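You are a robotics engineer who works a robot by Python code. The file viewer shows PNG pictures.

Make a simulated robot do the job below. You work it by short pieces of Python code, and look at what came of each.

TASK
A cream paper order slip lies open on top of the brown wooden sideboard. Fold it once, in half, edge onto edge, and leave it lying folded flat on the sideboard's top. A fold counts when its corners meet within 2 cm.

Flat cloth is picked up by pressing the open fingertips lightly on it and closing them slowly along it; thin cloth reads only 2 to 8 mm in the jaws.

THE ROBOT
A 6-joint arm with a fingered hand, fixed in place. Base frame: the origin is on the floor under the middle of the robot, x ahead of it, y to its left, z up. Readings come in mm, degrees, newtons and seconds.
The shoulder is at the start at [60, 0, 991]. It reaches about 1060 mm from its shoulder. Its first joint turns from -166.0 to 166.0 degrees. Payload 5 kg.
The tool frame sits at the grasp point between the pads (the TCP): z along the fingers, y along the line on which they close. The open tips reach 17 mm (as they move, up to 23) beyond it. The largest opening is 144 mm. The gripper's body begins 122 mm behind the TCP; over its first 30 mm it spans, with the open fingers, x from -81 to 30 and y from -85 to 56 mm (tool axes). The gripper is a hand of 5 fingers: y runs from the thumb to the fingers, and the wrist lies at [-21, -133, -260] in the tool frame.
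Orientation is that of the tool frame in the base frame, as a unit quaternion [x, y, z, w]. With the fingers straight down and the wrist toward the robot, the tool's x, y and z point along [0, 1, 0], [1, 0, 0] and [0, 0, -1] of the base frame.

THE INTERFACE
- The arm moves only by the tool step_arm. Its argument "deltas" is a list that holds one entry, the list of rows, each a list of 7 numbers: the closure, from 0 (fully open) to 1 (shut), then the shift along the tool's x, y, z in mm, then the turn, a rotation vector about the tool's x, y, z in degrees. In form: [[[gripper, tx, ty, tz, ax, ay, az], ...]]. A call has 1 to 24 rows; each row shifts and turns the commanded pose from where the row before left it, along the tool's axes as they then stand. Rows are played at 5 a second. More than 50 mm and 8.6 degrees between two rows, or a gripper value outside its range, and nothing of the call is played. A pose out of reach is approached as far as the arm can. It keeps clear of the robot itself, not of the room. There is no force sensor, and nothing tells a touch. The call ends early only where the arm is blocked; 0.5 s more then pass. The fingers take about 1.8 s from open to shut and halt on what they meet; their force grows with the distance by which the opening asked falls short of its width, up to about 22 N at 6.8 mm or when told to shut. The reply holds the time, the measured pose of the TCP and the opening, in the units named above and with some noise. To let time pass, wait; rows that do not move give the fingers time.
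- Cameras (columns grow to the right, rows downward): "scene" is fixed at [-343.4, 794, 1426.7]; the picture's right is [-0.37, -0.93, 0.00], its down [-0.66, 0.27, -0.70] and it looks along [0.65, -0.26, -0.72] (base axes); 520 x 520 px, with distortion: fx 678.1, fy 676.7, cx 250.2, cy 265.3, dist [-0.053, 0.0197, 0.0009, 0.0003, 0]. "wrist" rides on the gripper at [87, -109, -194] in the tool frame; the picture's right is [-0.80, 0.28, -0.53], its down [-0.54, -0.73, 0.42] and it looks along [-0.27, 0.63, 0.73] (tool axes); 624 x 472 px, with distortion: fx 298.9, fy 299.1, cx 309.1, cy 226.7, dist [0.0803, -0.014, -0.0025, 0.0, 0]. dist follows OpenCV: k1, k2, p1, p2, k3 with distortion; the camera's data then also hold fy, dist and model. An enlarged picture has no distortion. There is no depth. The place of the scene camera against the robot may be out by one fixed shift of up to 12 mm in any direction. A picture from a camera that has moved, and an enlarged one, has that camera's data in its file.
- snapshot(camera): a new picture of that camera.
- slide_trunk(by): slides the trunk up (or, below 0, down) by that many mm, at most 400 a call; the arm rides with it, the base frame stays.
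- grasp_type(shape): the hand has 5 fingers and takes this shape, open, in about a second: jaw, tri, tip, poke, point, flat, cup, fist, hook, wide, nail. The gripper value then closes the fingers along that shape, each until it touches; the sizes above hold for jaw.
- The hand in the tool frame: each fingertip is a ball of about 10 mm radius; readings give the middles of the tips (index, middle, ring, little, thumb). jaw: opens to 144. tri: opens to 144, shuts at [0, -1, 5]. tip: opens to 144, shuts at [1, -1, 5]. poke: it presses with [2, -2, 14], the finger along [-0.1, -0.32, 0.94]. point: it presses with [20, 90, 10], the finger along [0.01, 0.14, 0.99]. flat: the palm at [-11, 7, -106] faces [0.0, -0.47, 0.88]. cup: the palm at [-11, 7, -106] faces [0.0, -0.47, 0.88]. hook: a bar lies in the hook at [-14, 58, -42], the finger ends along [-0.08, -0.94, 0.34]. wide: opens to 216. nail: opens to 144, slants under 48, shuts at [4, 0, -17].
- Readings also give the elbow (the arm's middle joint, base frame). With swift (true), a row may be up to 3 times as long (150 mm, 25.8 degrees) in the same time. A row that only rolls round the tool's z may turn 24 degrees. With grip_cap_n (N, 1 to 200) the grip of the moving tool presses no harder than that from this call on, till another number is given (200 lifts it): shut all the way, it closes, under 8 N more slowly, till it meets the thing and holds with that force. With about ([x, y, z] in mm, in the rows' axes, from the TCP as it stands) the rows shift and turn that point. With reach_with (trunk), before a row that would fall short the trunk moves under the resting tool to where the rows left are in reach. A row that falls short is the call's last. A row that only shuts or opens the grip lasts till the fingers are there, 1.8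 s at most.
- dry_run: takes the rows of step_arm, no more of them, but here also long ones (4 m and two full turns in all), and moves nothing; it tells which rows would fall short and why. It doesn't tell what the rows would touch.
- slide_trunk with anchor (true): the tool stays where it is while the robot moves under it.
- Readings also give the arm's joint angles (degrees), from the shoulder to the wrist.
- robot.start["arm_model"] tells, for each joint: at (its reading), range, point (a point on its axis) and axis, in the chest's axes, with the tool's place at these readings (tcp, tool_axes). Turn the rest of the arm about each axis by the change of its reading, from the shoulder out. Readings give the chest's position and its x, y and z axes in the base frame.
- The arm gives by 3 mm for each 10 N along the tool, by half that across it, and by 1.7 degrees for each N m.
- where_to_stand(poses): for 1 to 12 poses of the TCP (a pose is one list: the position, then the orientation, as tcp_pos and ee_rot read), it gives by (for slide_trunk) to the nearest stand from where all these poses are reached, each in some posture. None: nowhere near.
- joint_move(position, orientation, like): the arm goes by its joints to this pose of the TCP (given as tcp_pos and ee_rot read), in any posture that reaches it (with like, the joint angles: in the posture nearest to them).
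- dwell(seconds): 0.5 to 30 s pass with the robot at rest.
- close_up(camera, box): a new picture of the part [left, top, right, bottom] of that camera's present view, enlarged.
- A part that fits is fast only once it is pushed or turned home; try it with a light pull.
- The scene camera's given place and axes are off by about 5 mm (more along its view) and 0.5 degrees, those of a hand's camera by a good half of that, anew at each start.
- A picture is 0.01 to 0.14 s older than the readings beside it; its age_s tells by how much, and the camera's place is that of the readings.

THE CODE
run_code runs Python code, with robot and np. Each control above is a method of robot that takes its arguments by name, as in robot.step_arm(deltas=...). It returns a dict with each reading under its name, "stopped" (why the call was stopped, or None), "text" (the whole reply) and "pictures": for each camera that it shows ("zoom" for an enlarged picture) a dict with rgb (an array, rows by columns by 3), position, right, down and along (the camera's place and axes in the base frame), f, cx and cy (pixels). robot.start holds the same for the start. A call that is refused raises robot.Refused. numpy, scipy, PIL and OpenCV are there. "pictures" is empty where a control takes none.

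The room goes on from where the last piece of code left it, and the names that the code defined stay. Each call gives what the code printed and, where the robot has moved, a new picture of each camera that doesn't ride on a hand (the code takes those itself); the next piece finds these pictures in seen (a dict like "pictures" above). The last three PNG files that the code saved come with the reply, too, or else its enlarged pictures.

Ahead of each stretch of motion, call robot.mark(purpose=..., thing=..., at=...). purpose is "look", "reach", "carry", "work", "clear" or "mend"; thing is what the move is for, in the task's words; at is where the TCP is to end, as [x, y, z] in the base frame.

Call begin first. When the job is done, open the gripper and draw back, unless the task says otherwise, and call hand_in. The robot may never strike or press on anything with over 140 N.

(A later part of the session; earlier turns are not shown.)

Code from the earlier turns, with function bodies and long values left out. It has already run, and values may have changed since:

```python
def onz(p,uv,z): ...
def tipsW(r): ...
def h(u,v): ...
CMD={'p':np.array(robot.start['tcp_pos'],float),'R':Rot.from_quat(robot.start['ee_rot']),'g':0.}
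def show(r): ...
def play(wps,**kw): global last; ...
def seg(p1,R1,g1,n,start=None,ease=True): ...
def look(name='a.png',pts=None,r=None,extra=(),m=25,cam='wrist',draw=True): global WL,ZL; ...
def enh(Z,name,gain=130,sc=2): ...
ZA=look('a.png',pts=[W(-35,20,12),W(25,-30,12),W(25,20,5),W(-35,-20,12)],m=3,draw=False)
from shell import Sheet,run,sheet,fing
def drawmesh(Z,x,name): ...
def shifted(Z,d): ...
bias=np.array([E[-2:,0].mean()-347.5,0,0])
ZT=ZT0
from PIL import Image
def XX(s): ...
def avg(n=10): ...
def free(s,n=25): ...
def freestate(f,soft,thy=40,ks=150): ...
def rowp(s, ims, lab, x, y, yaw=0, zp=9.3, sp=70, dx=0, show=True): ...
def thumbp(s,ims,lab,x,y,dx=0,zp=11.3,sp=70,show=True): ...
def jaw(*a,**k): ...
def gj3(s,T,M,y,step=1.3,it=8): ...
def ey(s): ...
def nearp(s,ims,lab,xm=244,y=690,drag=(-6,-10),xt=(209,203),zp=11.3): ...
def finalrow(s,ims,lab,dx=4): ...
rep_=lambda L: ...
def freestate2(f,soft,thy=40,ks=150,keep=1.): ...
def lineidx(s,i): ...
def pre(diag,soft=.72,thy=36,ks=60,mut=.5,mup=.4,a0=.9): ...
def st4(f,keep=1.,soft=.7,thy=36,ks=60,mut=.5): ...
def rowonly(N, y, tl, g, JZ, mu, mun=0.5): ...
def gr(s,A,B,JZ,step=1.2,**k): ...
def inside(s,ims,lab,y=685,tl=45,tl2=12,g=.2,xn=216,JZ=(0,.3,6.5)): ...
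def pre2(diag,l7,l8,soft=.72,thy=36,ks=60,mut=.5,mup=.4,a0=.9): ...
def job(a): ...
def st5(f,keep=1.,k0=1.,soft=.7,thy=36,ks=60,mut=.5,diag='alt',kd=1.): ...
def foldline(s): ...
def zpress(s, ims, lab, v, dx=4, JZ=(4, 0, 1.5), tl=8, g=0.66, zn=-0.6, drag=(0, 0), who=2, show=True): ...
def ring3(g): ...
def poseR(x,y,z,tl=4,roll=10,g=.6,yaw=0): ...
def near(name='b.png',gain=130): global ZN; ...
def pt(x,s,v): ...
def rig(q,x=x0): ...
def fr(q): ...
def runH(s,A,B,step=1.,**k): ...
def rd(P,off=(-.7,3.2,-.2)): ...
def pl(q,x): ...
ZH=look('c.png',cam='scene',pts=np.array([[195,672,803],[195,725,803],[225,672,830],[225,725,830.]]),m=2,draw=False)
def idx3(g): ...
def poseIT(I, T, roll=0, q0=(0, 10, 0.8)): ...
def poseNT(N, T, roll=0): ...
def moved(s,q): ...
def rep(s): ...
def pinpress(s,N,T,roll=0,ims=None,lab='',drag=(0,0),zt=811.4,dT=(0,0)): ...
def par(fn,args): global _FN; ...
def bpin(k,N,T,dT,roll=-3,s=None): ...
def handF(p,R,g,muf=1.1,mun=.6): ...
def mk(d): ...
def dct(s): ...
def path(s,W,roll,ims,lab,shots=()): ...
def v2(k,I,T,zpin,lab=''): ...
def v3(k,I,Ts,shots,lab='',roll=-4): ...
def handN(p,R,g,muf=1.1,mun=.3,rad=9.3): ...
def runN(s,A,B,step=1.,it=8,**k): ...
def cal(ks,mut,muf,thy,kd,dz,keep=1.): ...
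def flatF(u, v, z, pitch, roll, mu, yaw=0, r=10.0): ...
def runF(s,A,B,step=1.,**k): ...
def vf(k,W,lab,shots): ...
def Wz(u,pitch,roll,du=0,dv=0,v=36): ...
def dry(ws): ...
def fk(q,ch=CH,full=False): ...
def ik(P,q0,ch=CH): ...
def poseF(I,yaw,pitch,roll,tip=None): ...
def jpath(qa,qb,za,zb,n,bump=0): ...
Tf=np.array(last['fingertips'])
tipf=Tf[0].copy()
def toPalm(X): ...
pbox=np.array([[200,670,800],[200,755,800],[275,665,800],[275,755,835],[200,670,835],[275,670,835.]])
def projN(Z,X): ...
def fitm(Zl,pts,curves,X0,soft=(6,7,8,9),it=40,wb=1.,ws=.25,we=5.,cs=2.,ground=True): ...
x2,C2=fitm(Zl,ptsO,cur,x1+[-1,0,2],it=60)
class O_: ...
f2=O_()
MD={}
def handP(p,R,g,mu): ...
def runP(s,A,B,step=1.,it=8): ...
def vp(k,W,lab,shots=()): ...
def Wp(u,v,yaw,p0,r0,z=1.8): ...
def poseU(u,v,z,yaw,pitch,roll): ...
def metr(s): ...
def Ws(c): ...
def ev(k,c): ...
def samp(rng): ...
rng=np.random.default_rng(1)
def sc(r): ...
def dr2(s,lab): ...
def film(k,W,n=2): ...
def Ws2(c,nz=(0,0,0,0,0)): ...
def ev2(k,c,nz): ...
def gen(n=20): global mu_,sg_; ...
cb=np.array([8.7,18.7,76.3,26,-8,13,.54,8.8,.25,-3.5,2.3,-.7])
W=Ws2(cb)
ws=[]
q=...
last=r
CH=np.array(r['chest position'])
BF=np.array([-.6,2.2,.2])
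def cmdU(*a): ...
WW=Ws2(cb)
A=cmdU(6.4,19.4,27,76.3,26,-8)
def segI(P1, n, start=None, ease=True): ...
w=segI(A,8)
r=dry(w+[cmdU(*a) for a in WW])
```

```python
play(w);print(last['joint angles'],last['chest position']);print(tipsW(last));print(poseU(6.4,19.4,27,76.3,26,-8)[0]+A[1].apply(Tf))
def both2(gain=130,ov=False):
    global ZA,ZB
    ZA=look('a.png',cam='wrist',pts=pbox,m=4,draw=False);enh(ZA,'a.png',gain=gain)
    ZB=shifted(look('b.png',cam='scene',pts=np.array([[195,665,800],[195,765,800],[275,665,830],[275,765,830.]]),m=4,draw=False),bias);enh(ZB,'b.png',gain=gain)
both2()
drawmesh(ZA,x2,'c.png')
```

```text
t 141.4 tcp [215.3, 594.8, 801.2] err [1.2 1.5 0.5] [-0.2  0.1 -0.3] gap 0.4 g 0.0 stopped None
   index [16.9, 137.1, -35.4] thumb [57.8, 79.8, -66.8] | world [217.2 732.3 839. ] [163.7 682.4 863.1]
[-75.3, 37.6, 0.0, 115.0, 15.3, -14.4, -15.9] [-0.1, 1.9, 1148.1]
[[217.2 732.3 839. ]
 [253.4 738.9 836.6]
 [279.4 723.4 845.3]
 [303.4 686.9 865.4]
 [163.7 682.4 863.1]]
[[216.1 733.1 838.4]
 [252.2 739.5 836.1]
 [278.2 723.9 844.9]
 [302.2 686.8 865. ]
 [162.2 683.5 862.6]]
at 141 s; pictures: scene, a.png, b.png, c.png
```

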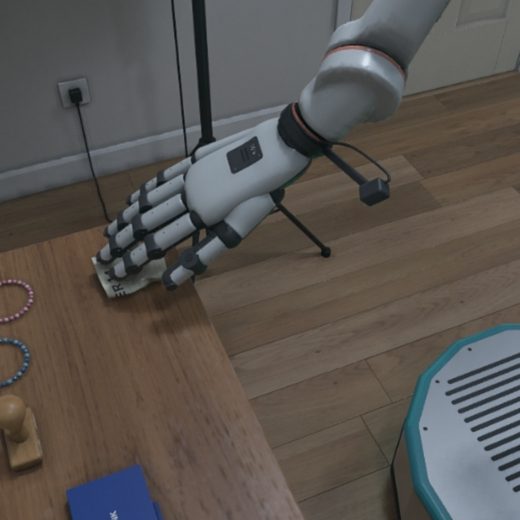

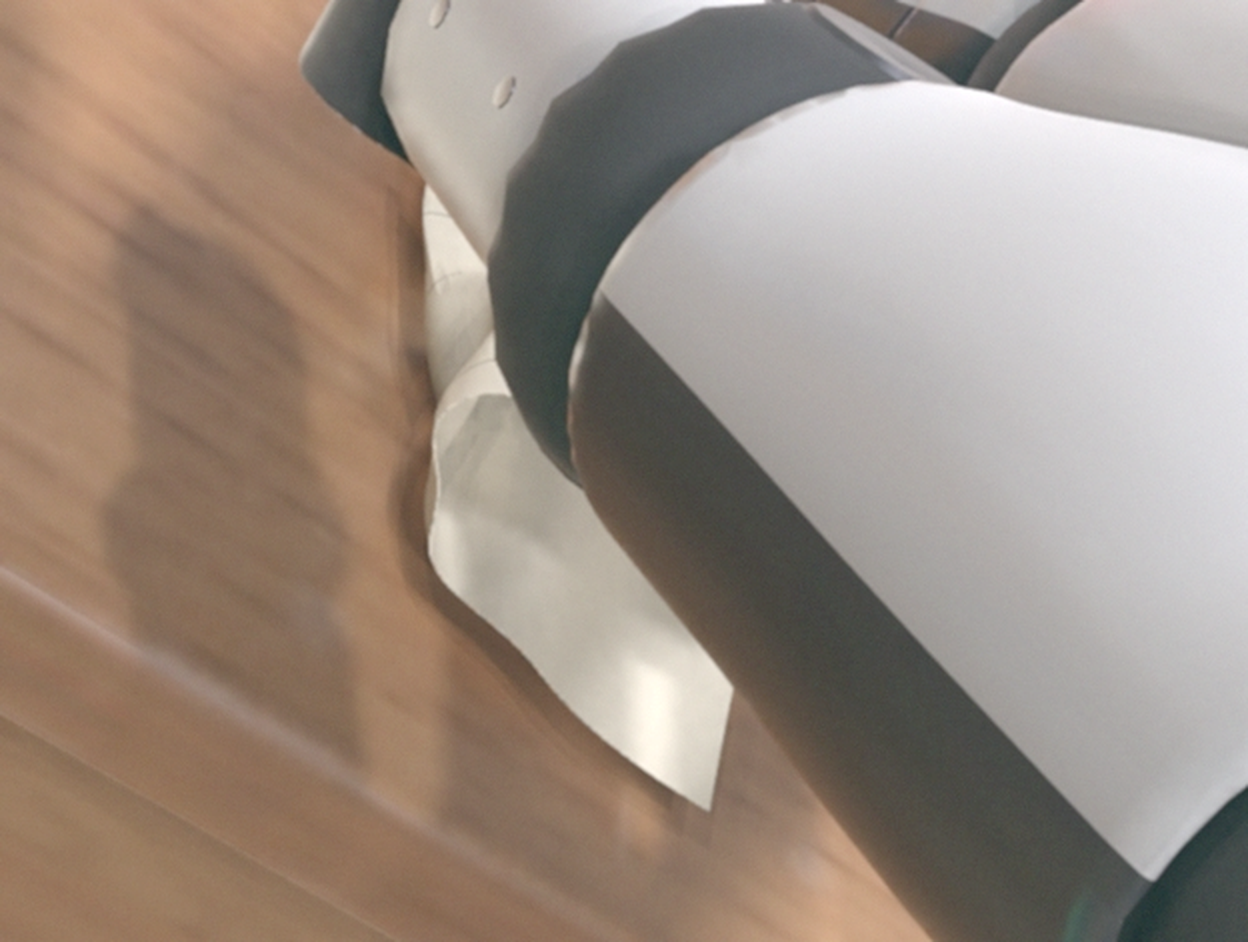

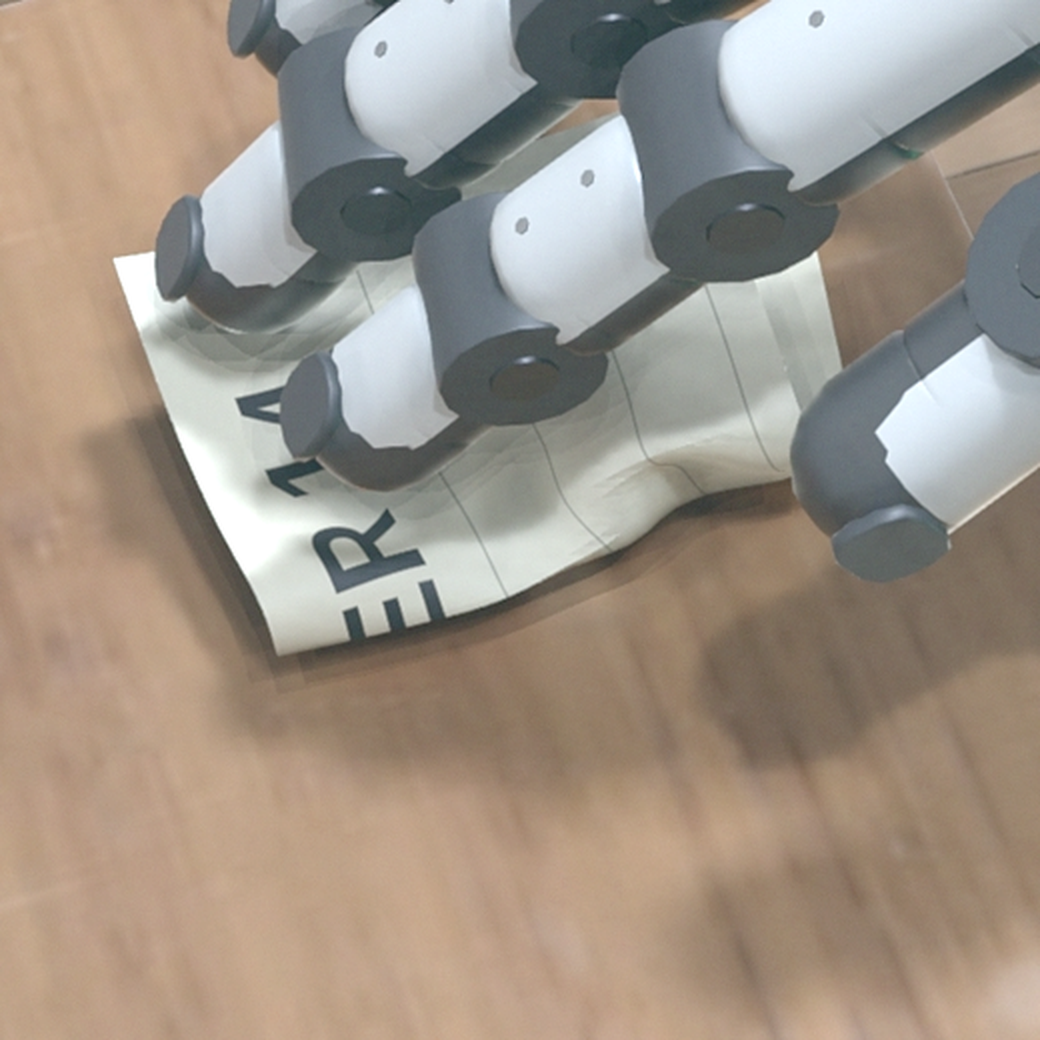

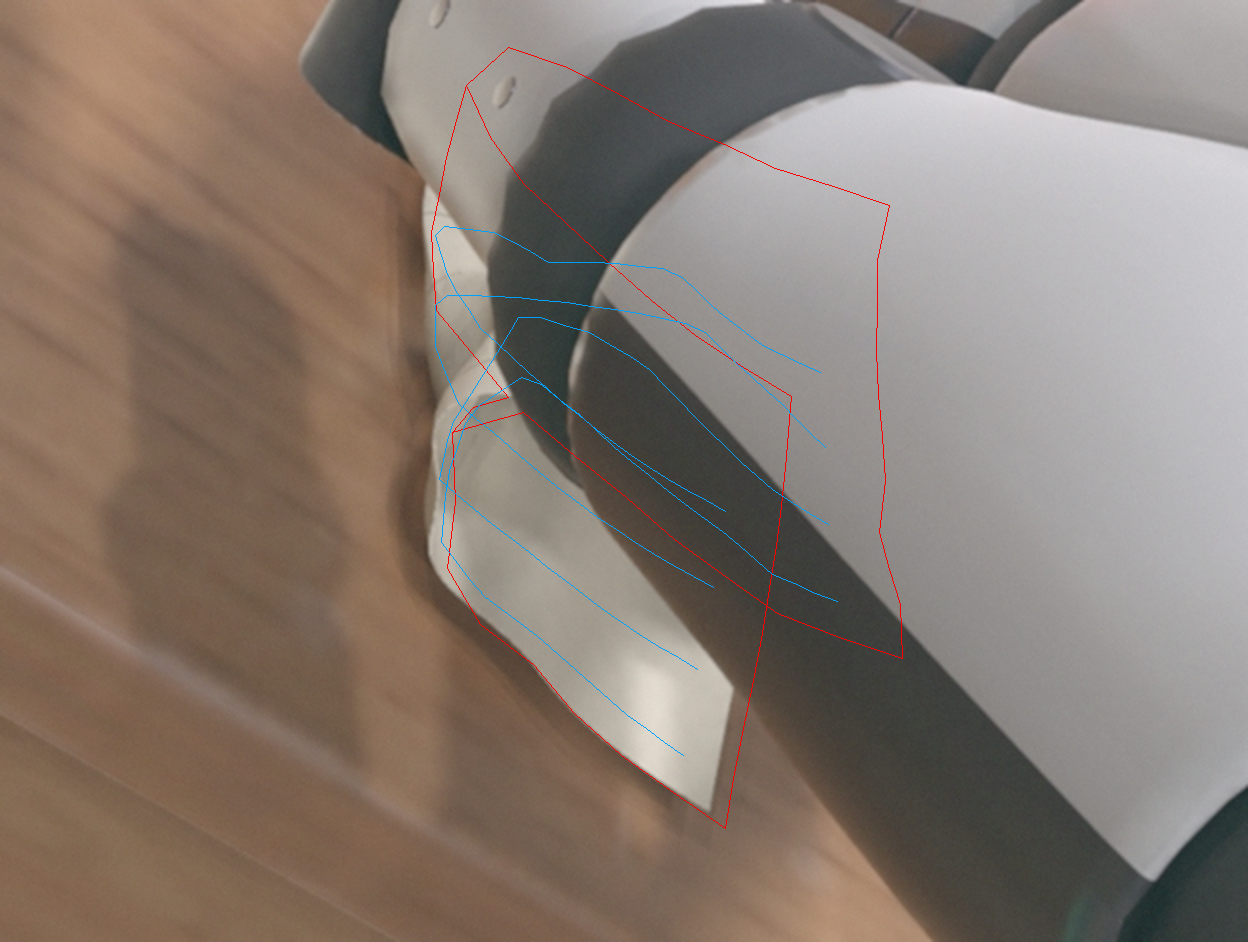

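```python
BF=np.array([1.4,1.6,.4])
robot.mark(purpose='work',thing='cream paper order slip',at=list(map(float,cmdU(*WW[-1])[0])))
play(segI(cmdU(*WW[1]),8));print(last['joint angles']);print(tipsW(last),last['fingertips'])
both2()
```

```text
t 143.4 tcp [215.2, 594.9, 774.5] err [ 0.9  2.  -0.6] [-0.5  0.1 -0.1] gap 0.4 g 0.0 stopped None
   index [17.1, 136.6, -35.4] thumb [57.8, 79.8, -66.8] | world [217.1 731.7 813.1] [163.7 682.2 836.9]
[-75.2, 41.2, 0.0, 114.2, 13.6, -17.9, -12.4]
[[217.1 731.7 813.1]
 [253.5 738.7 810.8]
 [279.5 723.1 819.4]
 [303.1 685.9 839.5]
 [163.7 682.2 836.9]] [[17.1, 136.6, -35.4], [-17.0, 149.6, -28.4], [-46.2, 139.0, -33.9], [-78.1, 107.1, -51.5], [57.8, 79.8, -66.8]]
at 143 s; pictures: scene, a.png, b.png
```

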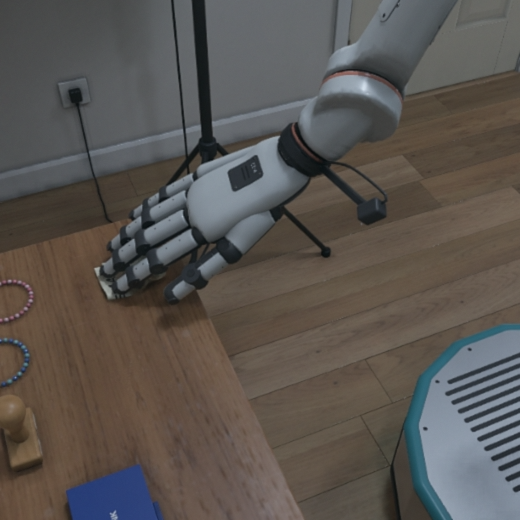

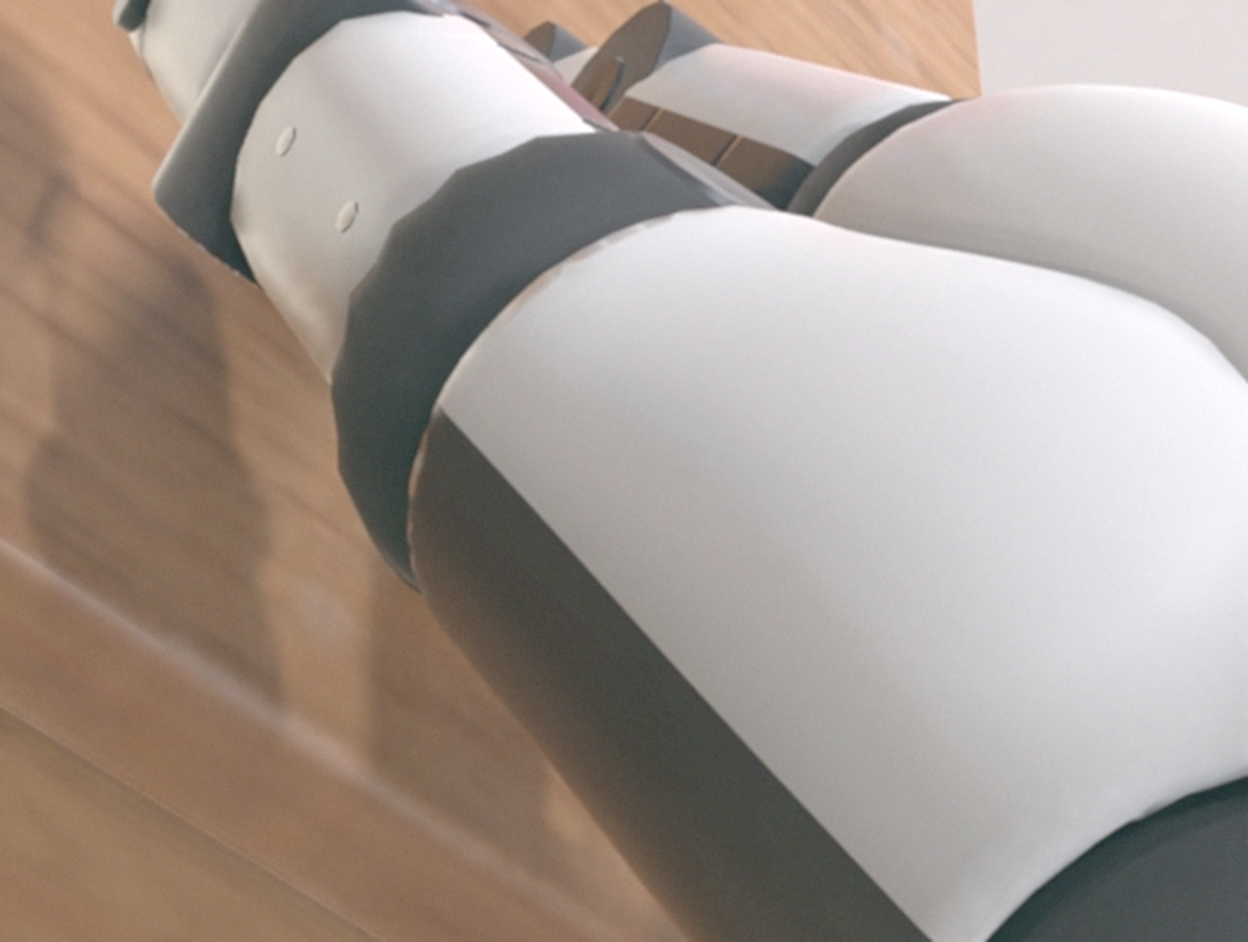

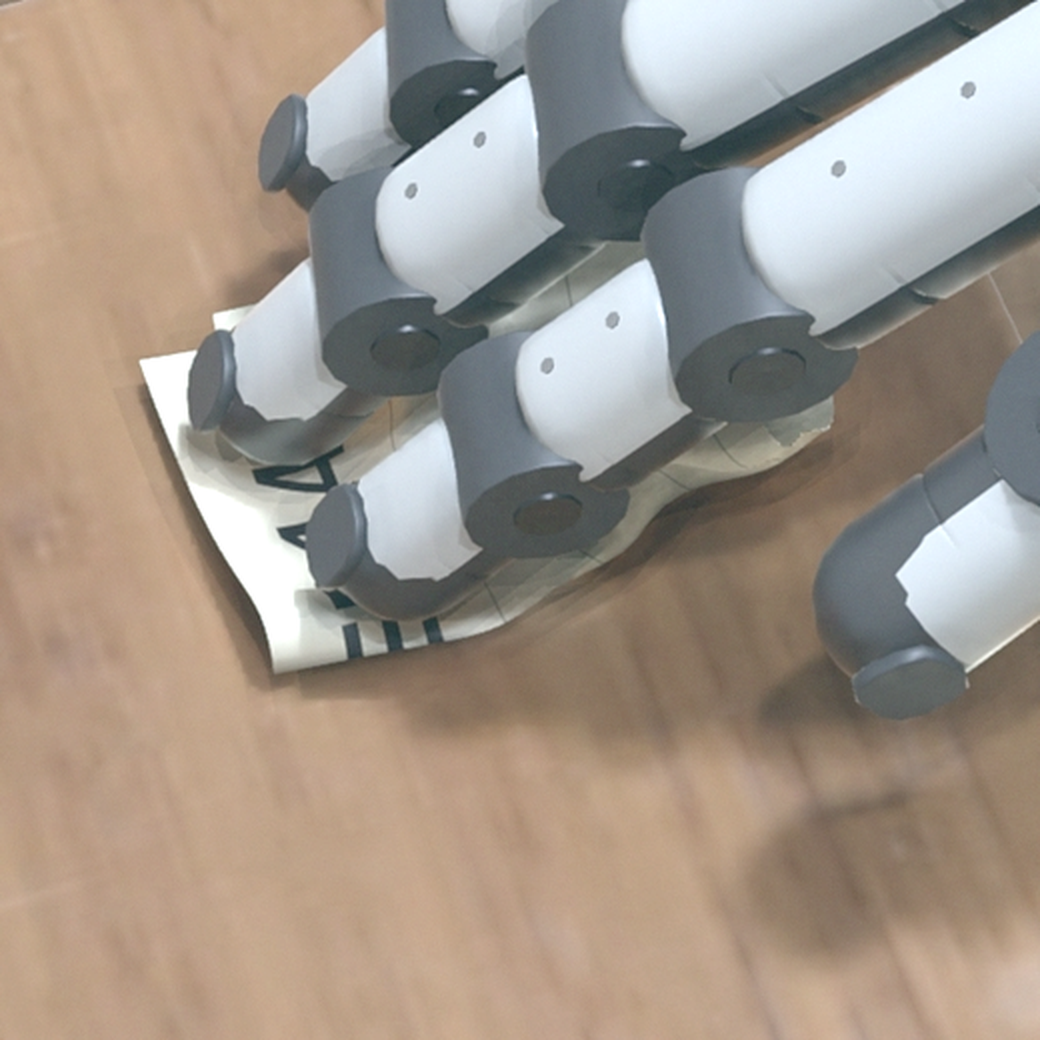

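```python
def nearz(name='a.png',lo=25,rng_=110):
    global ZH
    ZH=shifted(look(name,cam='scene',pts=np.array([[198,672,803],[198,722,803],[222,672,825],[222,722,825.]]),m=2,draw=False),bias)
    im=ZH['rgb'].astype(float);im=np.clip((im-lo)/rng_,0,1)**.8*255;Image.fromarray(im.astype(np.uint8)).resize((1040,1040),Image.LANCZOS).save(name)
nearz()
for nm,q in (('top far',(140,360)),('bot far',(213,314)),('fold far',(274,672))):print(nm,[onz(ZB,h(*q),z).round(1).tolist() for z in(801,805,809)])
def sim_to(k,W,n):
    s=mk(MD[k]);s.F=None;s.v=0*s.x
    for i in range(1,n+1):runP(s,W[i-1],W[i],1.4,7)
    print(k,rep(s));return dct(s)
res=par(sim_to,[(k,WW,1) for k in 'DEFGH'])
drawmesh(ZB,res[2]['x']+[0,0,ZT],'b.png')
```

```text
top far [[275.5, 754.1, 801.0], [271.5, 754.3, 805.0], [267.5, 754.5, 809.0]]
bot far [[280.0, 743.4, 801.0], [276.0, 743.7, 805.0], [271.9, 744.0, 809.0]]
fold far [[216.6, 750.9, 801.0], [213.0, 751.1, 805.0], [209.4, 751.4, 809.0]]
D near [ 3. 12. 14.] far [-5.  8.  4.] | fold i 88988888888 | h [28. 23. 14.  3.  8.]
E near [ 2. 13. 19.] far [-4.  8.  3.] | fold i 88988888888 | h [27. 23. 14.  4.  7.]
F near [ 3. 13. 17.] far [-4.  8.  3.] | fold i 88988888888 | h [28. 23. 15.  4.  8.]
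G near [ 4. 13. 16.] far [-5.  9.  3.] | fold i 88988888888 | h [28. 23. 15.  3.  8.]
H near [ 3. 13. 12.] far [-5.  9.  5.] | fold i 88988888888 | h [27. 22. 14.  3.  8.]
at 143 s; pictures: a.png, b.png
```

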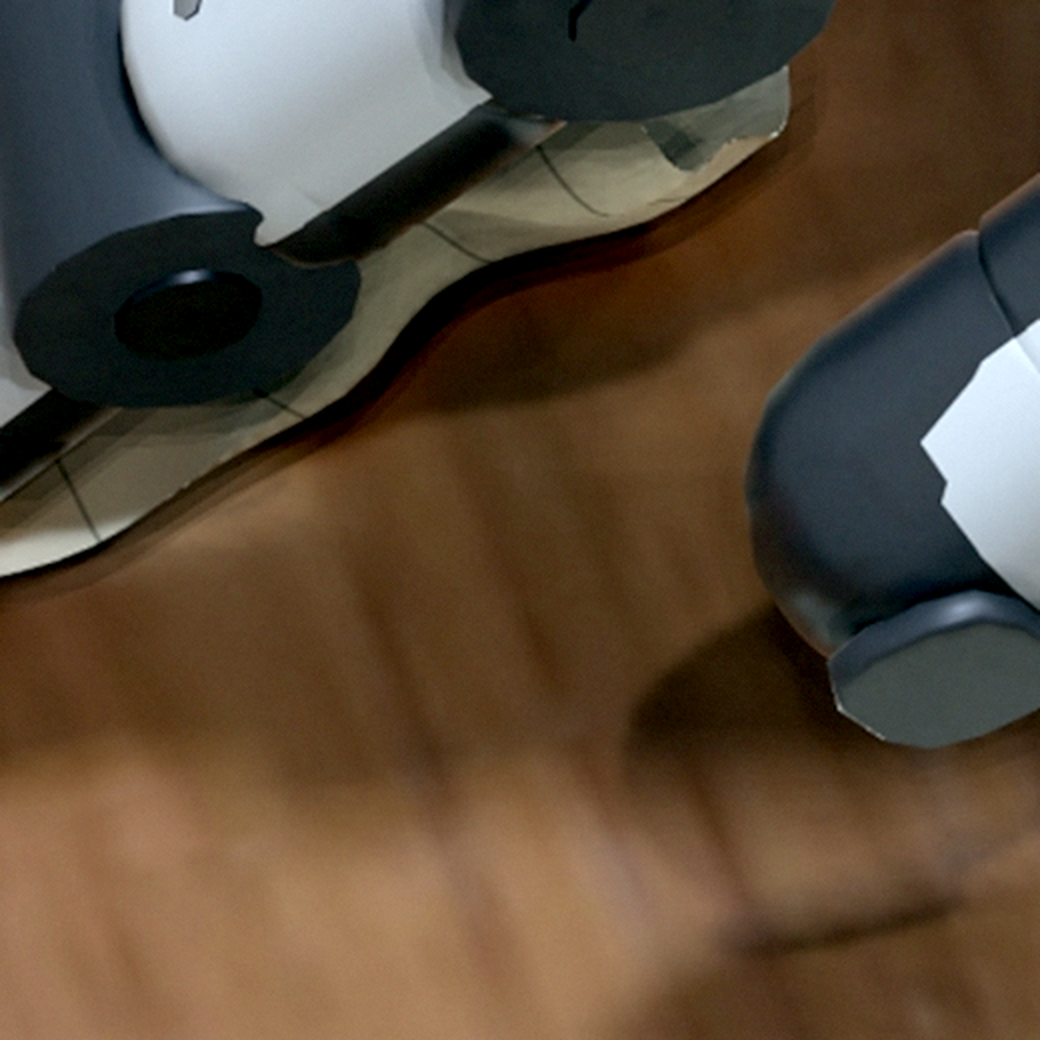

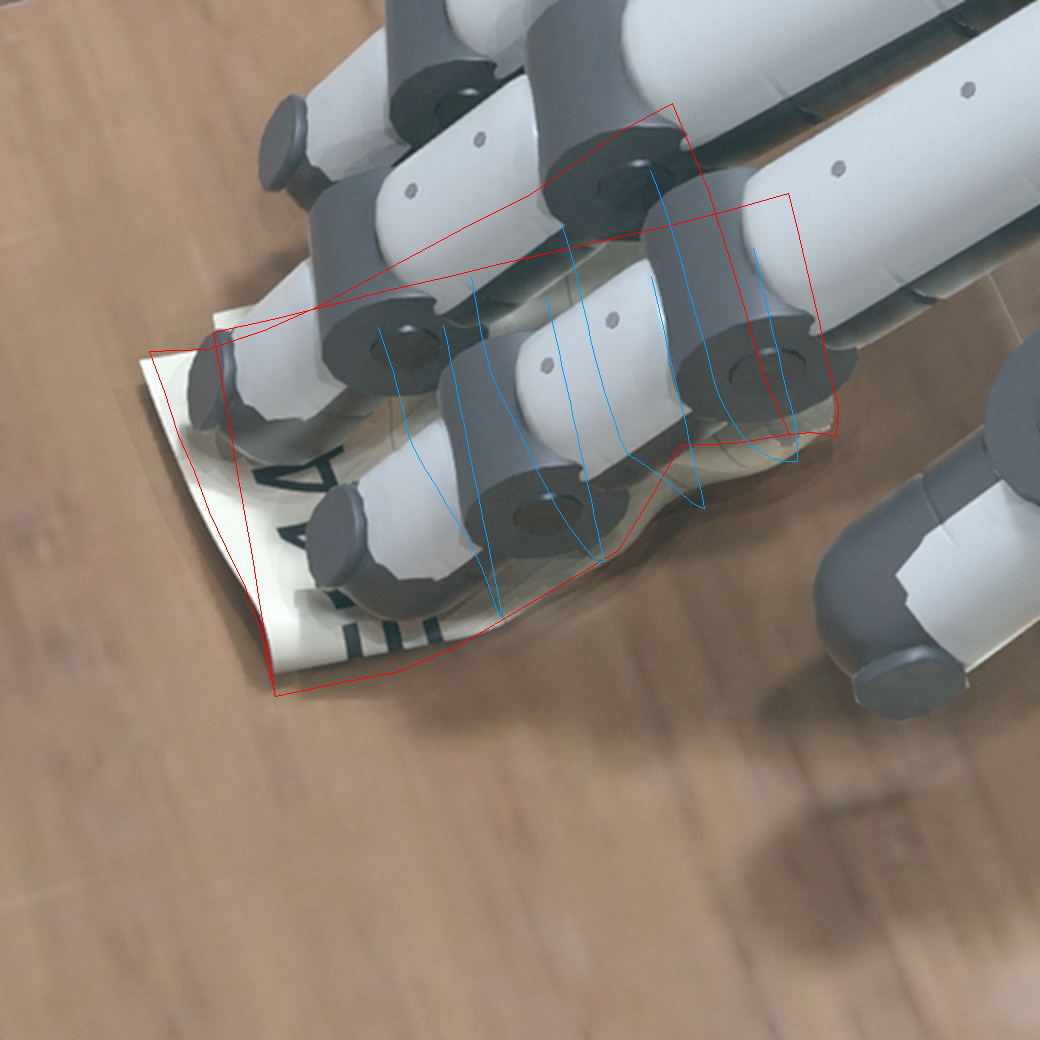

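```python
def segU(a,b,n):
    a=np.array(a,float);b=np.array(b,float);return [cmdU(*(a+(b-a)*i/n)) for i in range(1,n+1)]
play(segU(WW[1],WW[2],10));print(last['joint angles']);print(tipsW(last),last['fingertips'])
both2();nearz()
res=par(sim_to,[(k,WW,2) for k in 'DEFGH'])
drawmesh(ZB,res[2]['x']+[0,0,ZT],'c.png')
```

```text
t 146.3 tcp [240.2, 608.9, 745.4] err [-1.   2.6  0.1] [-0.2 -0.   0. ] gap 0.4 g 0.0 stopped None
   index [16.9, 136.6, -34.6] thumb [57.8, 79.8, -66.8] | world [215.9 732.5 810.7] [174.2 669.1 824.1]
[-66.0, 49.6, 0.0, 113.4, -17.0, -41.9, 14.2]
[[215.9 732.5 810.7]
 [249.7 747.  811. ]
 [278.7 735.7 816.4]
 [310.  700.8 828.5]
 [174.2 669.1 824.1]] [[16.9, 136.6, -34.6], [-17.0, 149.6, -28.4], [-46.2, 139.0, -33.9], [-78.1, 107.1, -51.5], [57.8, 79.8, -66.8]]
D near [ 7. 12.  8.] far [-5. 10.  6.] | fold i 77778888888 | h [19. 16. 10.  3.  8.]
E near [10. 15.  6.] far [-6. 12.  3.] | fold i 77778888888 | h [17. 15. 10.  4.  8.]
F near [ 9. 15.  9.] far [-6. 12.  5.] | fold i 77778888888 | h [18. 16. 10.  4.  8.]
G near [10. 17.  8.] far [-8. 14.  6.] | fold i 77778888888 | h [18. 15. 10.  3.  8.]
H near [ 8. 15.  9.] far [-6. 12.  6.] | fold i 77788888888 | h [18. 16. 10.  2.  8.]
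at 146 s; pictures: scene, b.png, a.png, c.png
```

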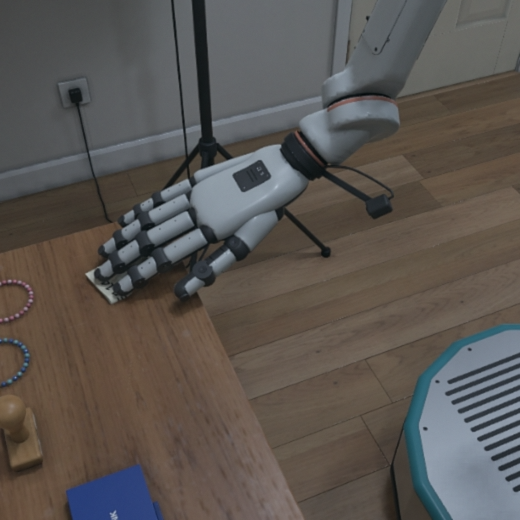

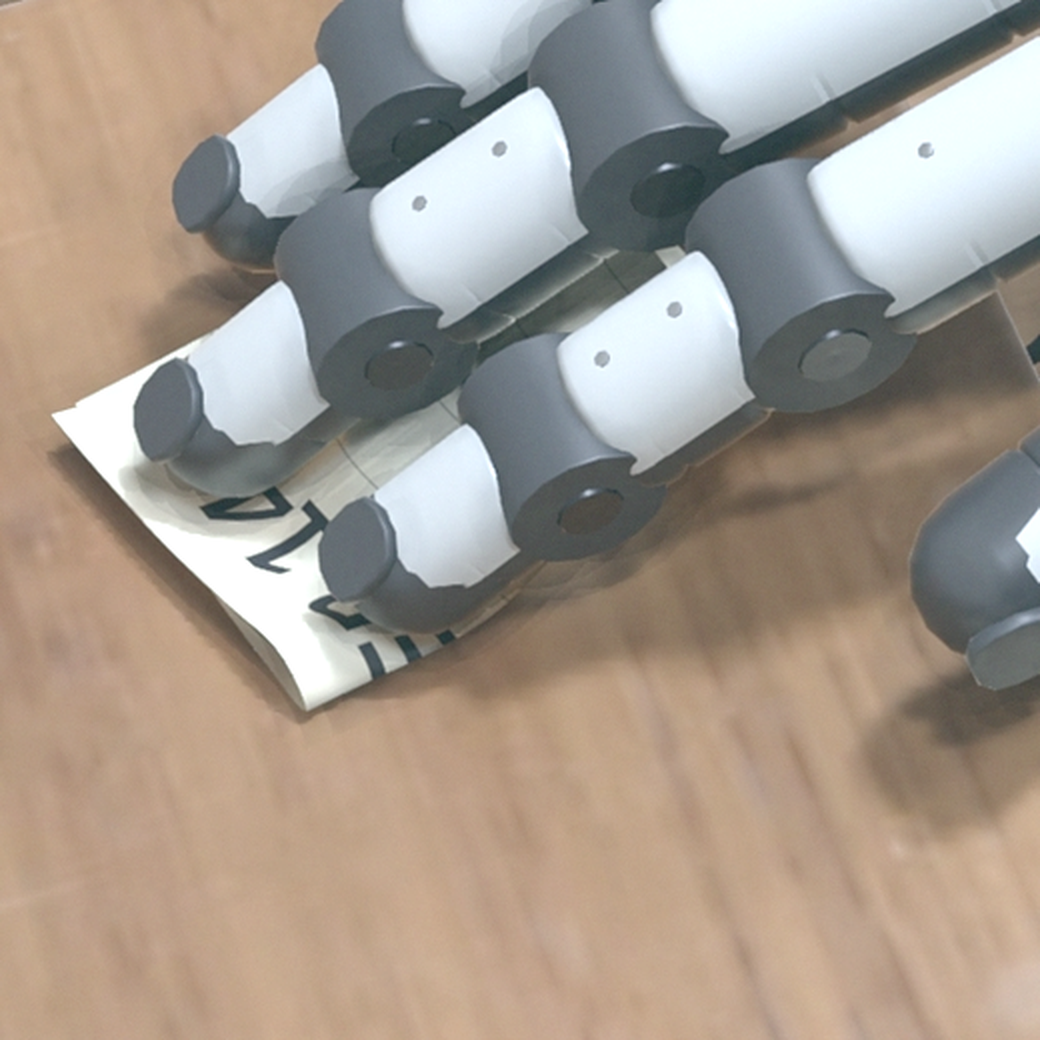

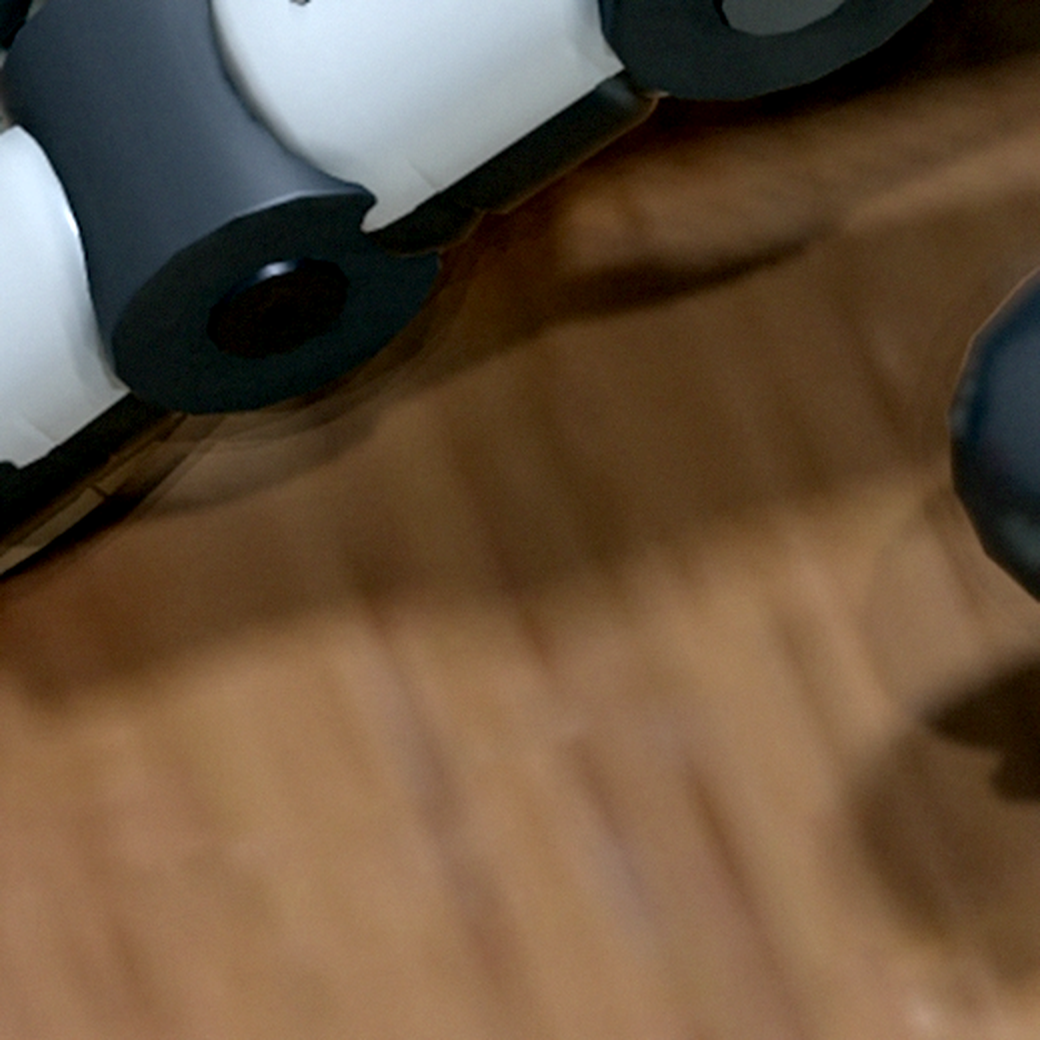

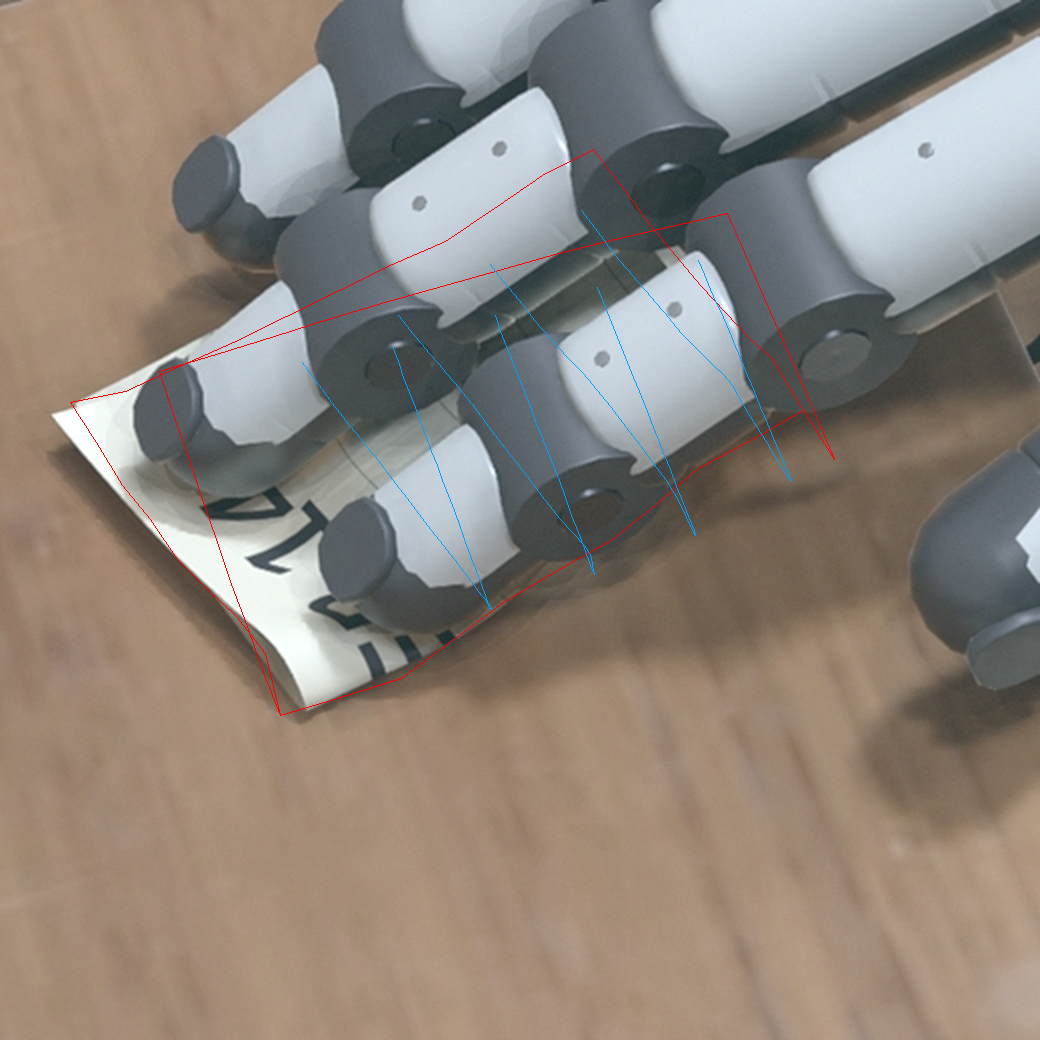

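```python
for nm,q in (('top far',(52,414)),('bot far',(78,403)),('fold far',(306,710)),('near edge',(662,255)),('l-32',(620,280)),('l-18',(522,330)),('l-4',(450,410)),('l9',(355,462))):print(nm,[onz(ZB,h(*q),z).round(1).tolist() for z in(802,807,812,817)])
Zs2=ZB
WR=[(5.5,18.6,20,76.3,26,-8),(7.6,18.1,1.9,76.3,26,-8),(6.6,18.7,1.6,89.3,14,-5.4)]
def mk2(ks,mut,muf,mup,thy,diag):
    s=st5(f2,keep=1.,ks=ks,mut=mut,thy=thy,diag=diag);s.muf=muf;s.mup=mup;free(s,10);return s
def cal2(ks,mut,muf,mup,thy,diag,dz):
    s=mk2(ks,mut,muf,mup,thy,diag);W=np.array(WR)+[0,0,dz,0,0,0];o=''
    for i in(1,2):
        runP(s,W[i-1],W[i],1.2,7)
        for _ in range(4):s.step(s.F,7)
        X=XX(s);o+=' | top %s bot %s fold %s'%(X[-1,-1].round(),X[0,-1].round(),X[8,-1].round())
    print((ks,mut,muf,mup,thy,diag,dz),o,'\n      ',rep(s),metr(s));return dct(s),[dr2(s,str((ks,mut,muf,mup,dz)))]
cf=[(ks,mut,muf,mup,32,'alt',dz) for ks in(8,25) for mut,muf,mup in((.1,.8,.1),(.2,1.,.2),(.3,1.,.5)) for dz in(0,1.2)]
res=par(cal2,cf);sheet(sum([r[1] for r in res],[]),'a.png',6)
ZA=look('b.png',cam='wrist',pts=pbox,m=15,draw=False);enh(ZA,'b.png',sc=1)
```

```text
top far [[269.4, 766.8, 802.0], [264.5, 766.9, 807.0], [259.5, 767.1, 812.0], [254.5, 767.3, 817.0]]
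bot far [[270.0, 763.3, 802.0], [265.1, 763.5, 807.0], [260.1, 763.7, 812.0], [255.1, 763.9, 817.0]]
fold far [[208.2, 748.8, 802.0], [203.7, 749.1, 807.0], [199.2, 749.4, 812.0], [194.8, 749.7, 817.0]]
near edge [[266.9, 686.4, 802.0], [262.0, 687.3, 807.0], [257.1, 688.1, 812.0], [252.1, 688.9, 817.0]]
l-32 [[264.6, 692.8, 802.0], [259.7, 693.6, 807.0], [254.8, 694.3, 812.0], [249.9, 695.1, 817.0]]
l-18 [[260.8, 707.0, 802.0], [255.9, 707.7, 807.0], [251.0, 708.4, 812.0], [246.1, 709.0, 817.0]]
l-4 [[250.5, 719.4, 802.0], [245.7, 719.9, 807.0], [240.9, 720.5, 812.0], [236.1, 721.0, 817.0]]
l9 [[246.3, 732.9, 802.0], [241.6, 733.3, 807.0], [236.8, 733.8, 812.0], [232.0, 734.2, 817.0]]
(8, 0.1, 0.8, 0.1, 32, 'alt', 0)  | top [272. 755.   7.] bot [274. 749.   1.] fold [210. 752.   2.] | top [262. 768.   9.] bot [262. 771.   1.] fold [203. 748.   2.] 
       near [-7.  0. 10.] far [-0. -3.  8.] | fold i 99988888888 | h [22. 17. 10.  2.  6.] [ 6.4 12.4  8.5 22. ]
(8, 0.1, 0.8, 0.1, 32, 'alt', 1.2)  | top [271. 755.   8.] bot [274. 750.   3.] fold [210. 751.   1.] | top [263. 767.  12.] bot [260. 773.   1.] fold [203. 748.   7.] 
       near [-10.  -4.   3.] far [ 1. -7. 10.] | fold i 99998888888 | h [21. 18. 11.  3. 10.] [ 8.6 11.2 12.5 21.3]
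(8, 0.2, 1.0, 0.2, 32, 'alt', 0)  | top [272. 754.   7.] bot [275. 746.   1.] fold [212. 751.   1.] | top [264. 768.   7.] bot [269. 760.   1.] fold [206. 752.   1.] 
       near [ 6. 11.  9.] far [-4.  9.  6.] | fold i 87778888888 | h [20. 17. 10.  3.  8.] [ 4.  15.5 11.2 20.3]
(8, 0.2, 1.0, 0.2, 32, 'alt', 1.2)  | top [272. 754.   8.] bot [276. 747.   4.] fold [212. 752.   1.] | top [264. 766.  11.] bot [264. 770.   1.] fold [204. 750.   2.] 
       near [-9. -1.  8.] far [-1. -3. 10.] | fold i 99998888888 | h [21. 17. 11.  3.  7.] [ 7.  11.6 10.6 20.6]
(8, 0.3, 1.0, 0.5, 32, 'alt', 0)  | top [272. 754.   6.] bot [276. 745.   1.] fold [213. 752.   1.] | top [264. 768.   6.] bot [271. 758.   1.] fold [207. 753.   1.] 
       near [ 6. 12.  9.] far [-5. 10.  5.] | fold i 87778888888 | h [20. 17. 10.  3.  9.] [ 4.  15.9 12.1 19.7]
(8, 0.3, 1.0, 0.5, 32, 'alt', 1.2)  | top [272. 754.   8.] bot [276. 745.   4.] fold [213. 752.   0.] | top [267. 764.   8.] bot [270. 760.   3.] fold [207. 753.   1.] 
       near [0. 6. 9.] far [-3.  4.  5.] | fold i 88788888888 | h [20. 17. 10.  3.  7.] [ 4.5 11.   7.1 20.1]
(25, 0.1, 0.8, 0.1, 32, 'alt', 0)  | top [272. 754.   6.] bot [273. 750.   1.] fold [210. 752.   2.] | top [263. 766.  10.] bot [260. 772.   1.] fold [203. 747.   7.] 
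       near [-10.  -3.   6.] far [ 1. -7. 10.] | fold i 99988888888 | h [21. 17. 10.  3. 10.] [ 9.2 12.  12.  21.5]
(25, 0.1, 0.8, 0.1, 32, 'alt', 1.2)  | top [272. 754.   9.] bot [274. 751.   3.] fold [210. 751.   1.] | top [264. 766.  12.] bot [259. 773.   1.] fold [203. 748.   8.] 
       near [-11.  -5.   3.] far [ 1. -8. 11.] | fold i 99998888888 | h [21. 17. 11.  4. 11.] [ 9.5 12.1 13.7 21. ]
(25, 0.2, 1.0, 0.2, 32, 'alt', 0)  | top [272. 754.   6.] bot [275. 748.   1.] fold [212. 751.   1.] | top [264. 768.   6.] bot [268. 762.   1.] fold [205. 751.   1.] 
       near [ 4.  9. 10.] far [-3.  7.  6.] | fold i 87778888888 | h [22. 18. 11.  3.  9.] [ 4.1 13.8  9.3 22. ]
(25, 0.2, 1.0, 0.2, 32, 'alt', 1.2)  | top [272. 754.   9.] bot [276. 747.   3.] fold [212. 751.   0.] | top [265. 765.  11.] bot [262. 771.   1.] fold [203. 750.   6.] 
       near [-10.  -3.   3.] far [ 1. -6. 10.] | fold i 99998888888 | h [20. 17. 11.  2. 10.] [ 9.  11.1 11.6 20.2]
(25, 0.3, 1.0, 0.5, 32, 'alt', 0)  | top [272. 753.   5.] bot [276. 745.   1.] fold [213. 752.   2.] | top [265. 767.   6.] bot [270. 759.   1.] fold [207. 752.   2.] 
       near [ 6. 11.  8.] far [-4.  9.  5.] | fold i 87778888888 | h [20. 17. 11.  3. 10.] [ 4.4 14.9 11.  20.1]
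(25, 0.3, 1.0, 0.5, 32, 'alt', 1.2)  | top [272. 753.   9.] bot [276. 746.   4.] fold [213. 752.   0.] | top [265. 765.  10.] bot [265. 768.   1.] fold [204. 750.   1.] 
       near [-7. -1.  1.] far [-1. -3.  9.] | fold i 99998888888 | h [19. 17. 11.  3.  7.] [ 7.3  7.4  9.1 19.3]
at 146 s; pictures: a.png, b.png
```

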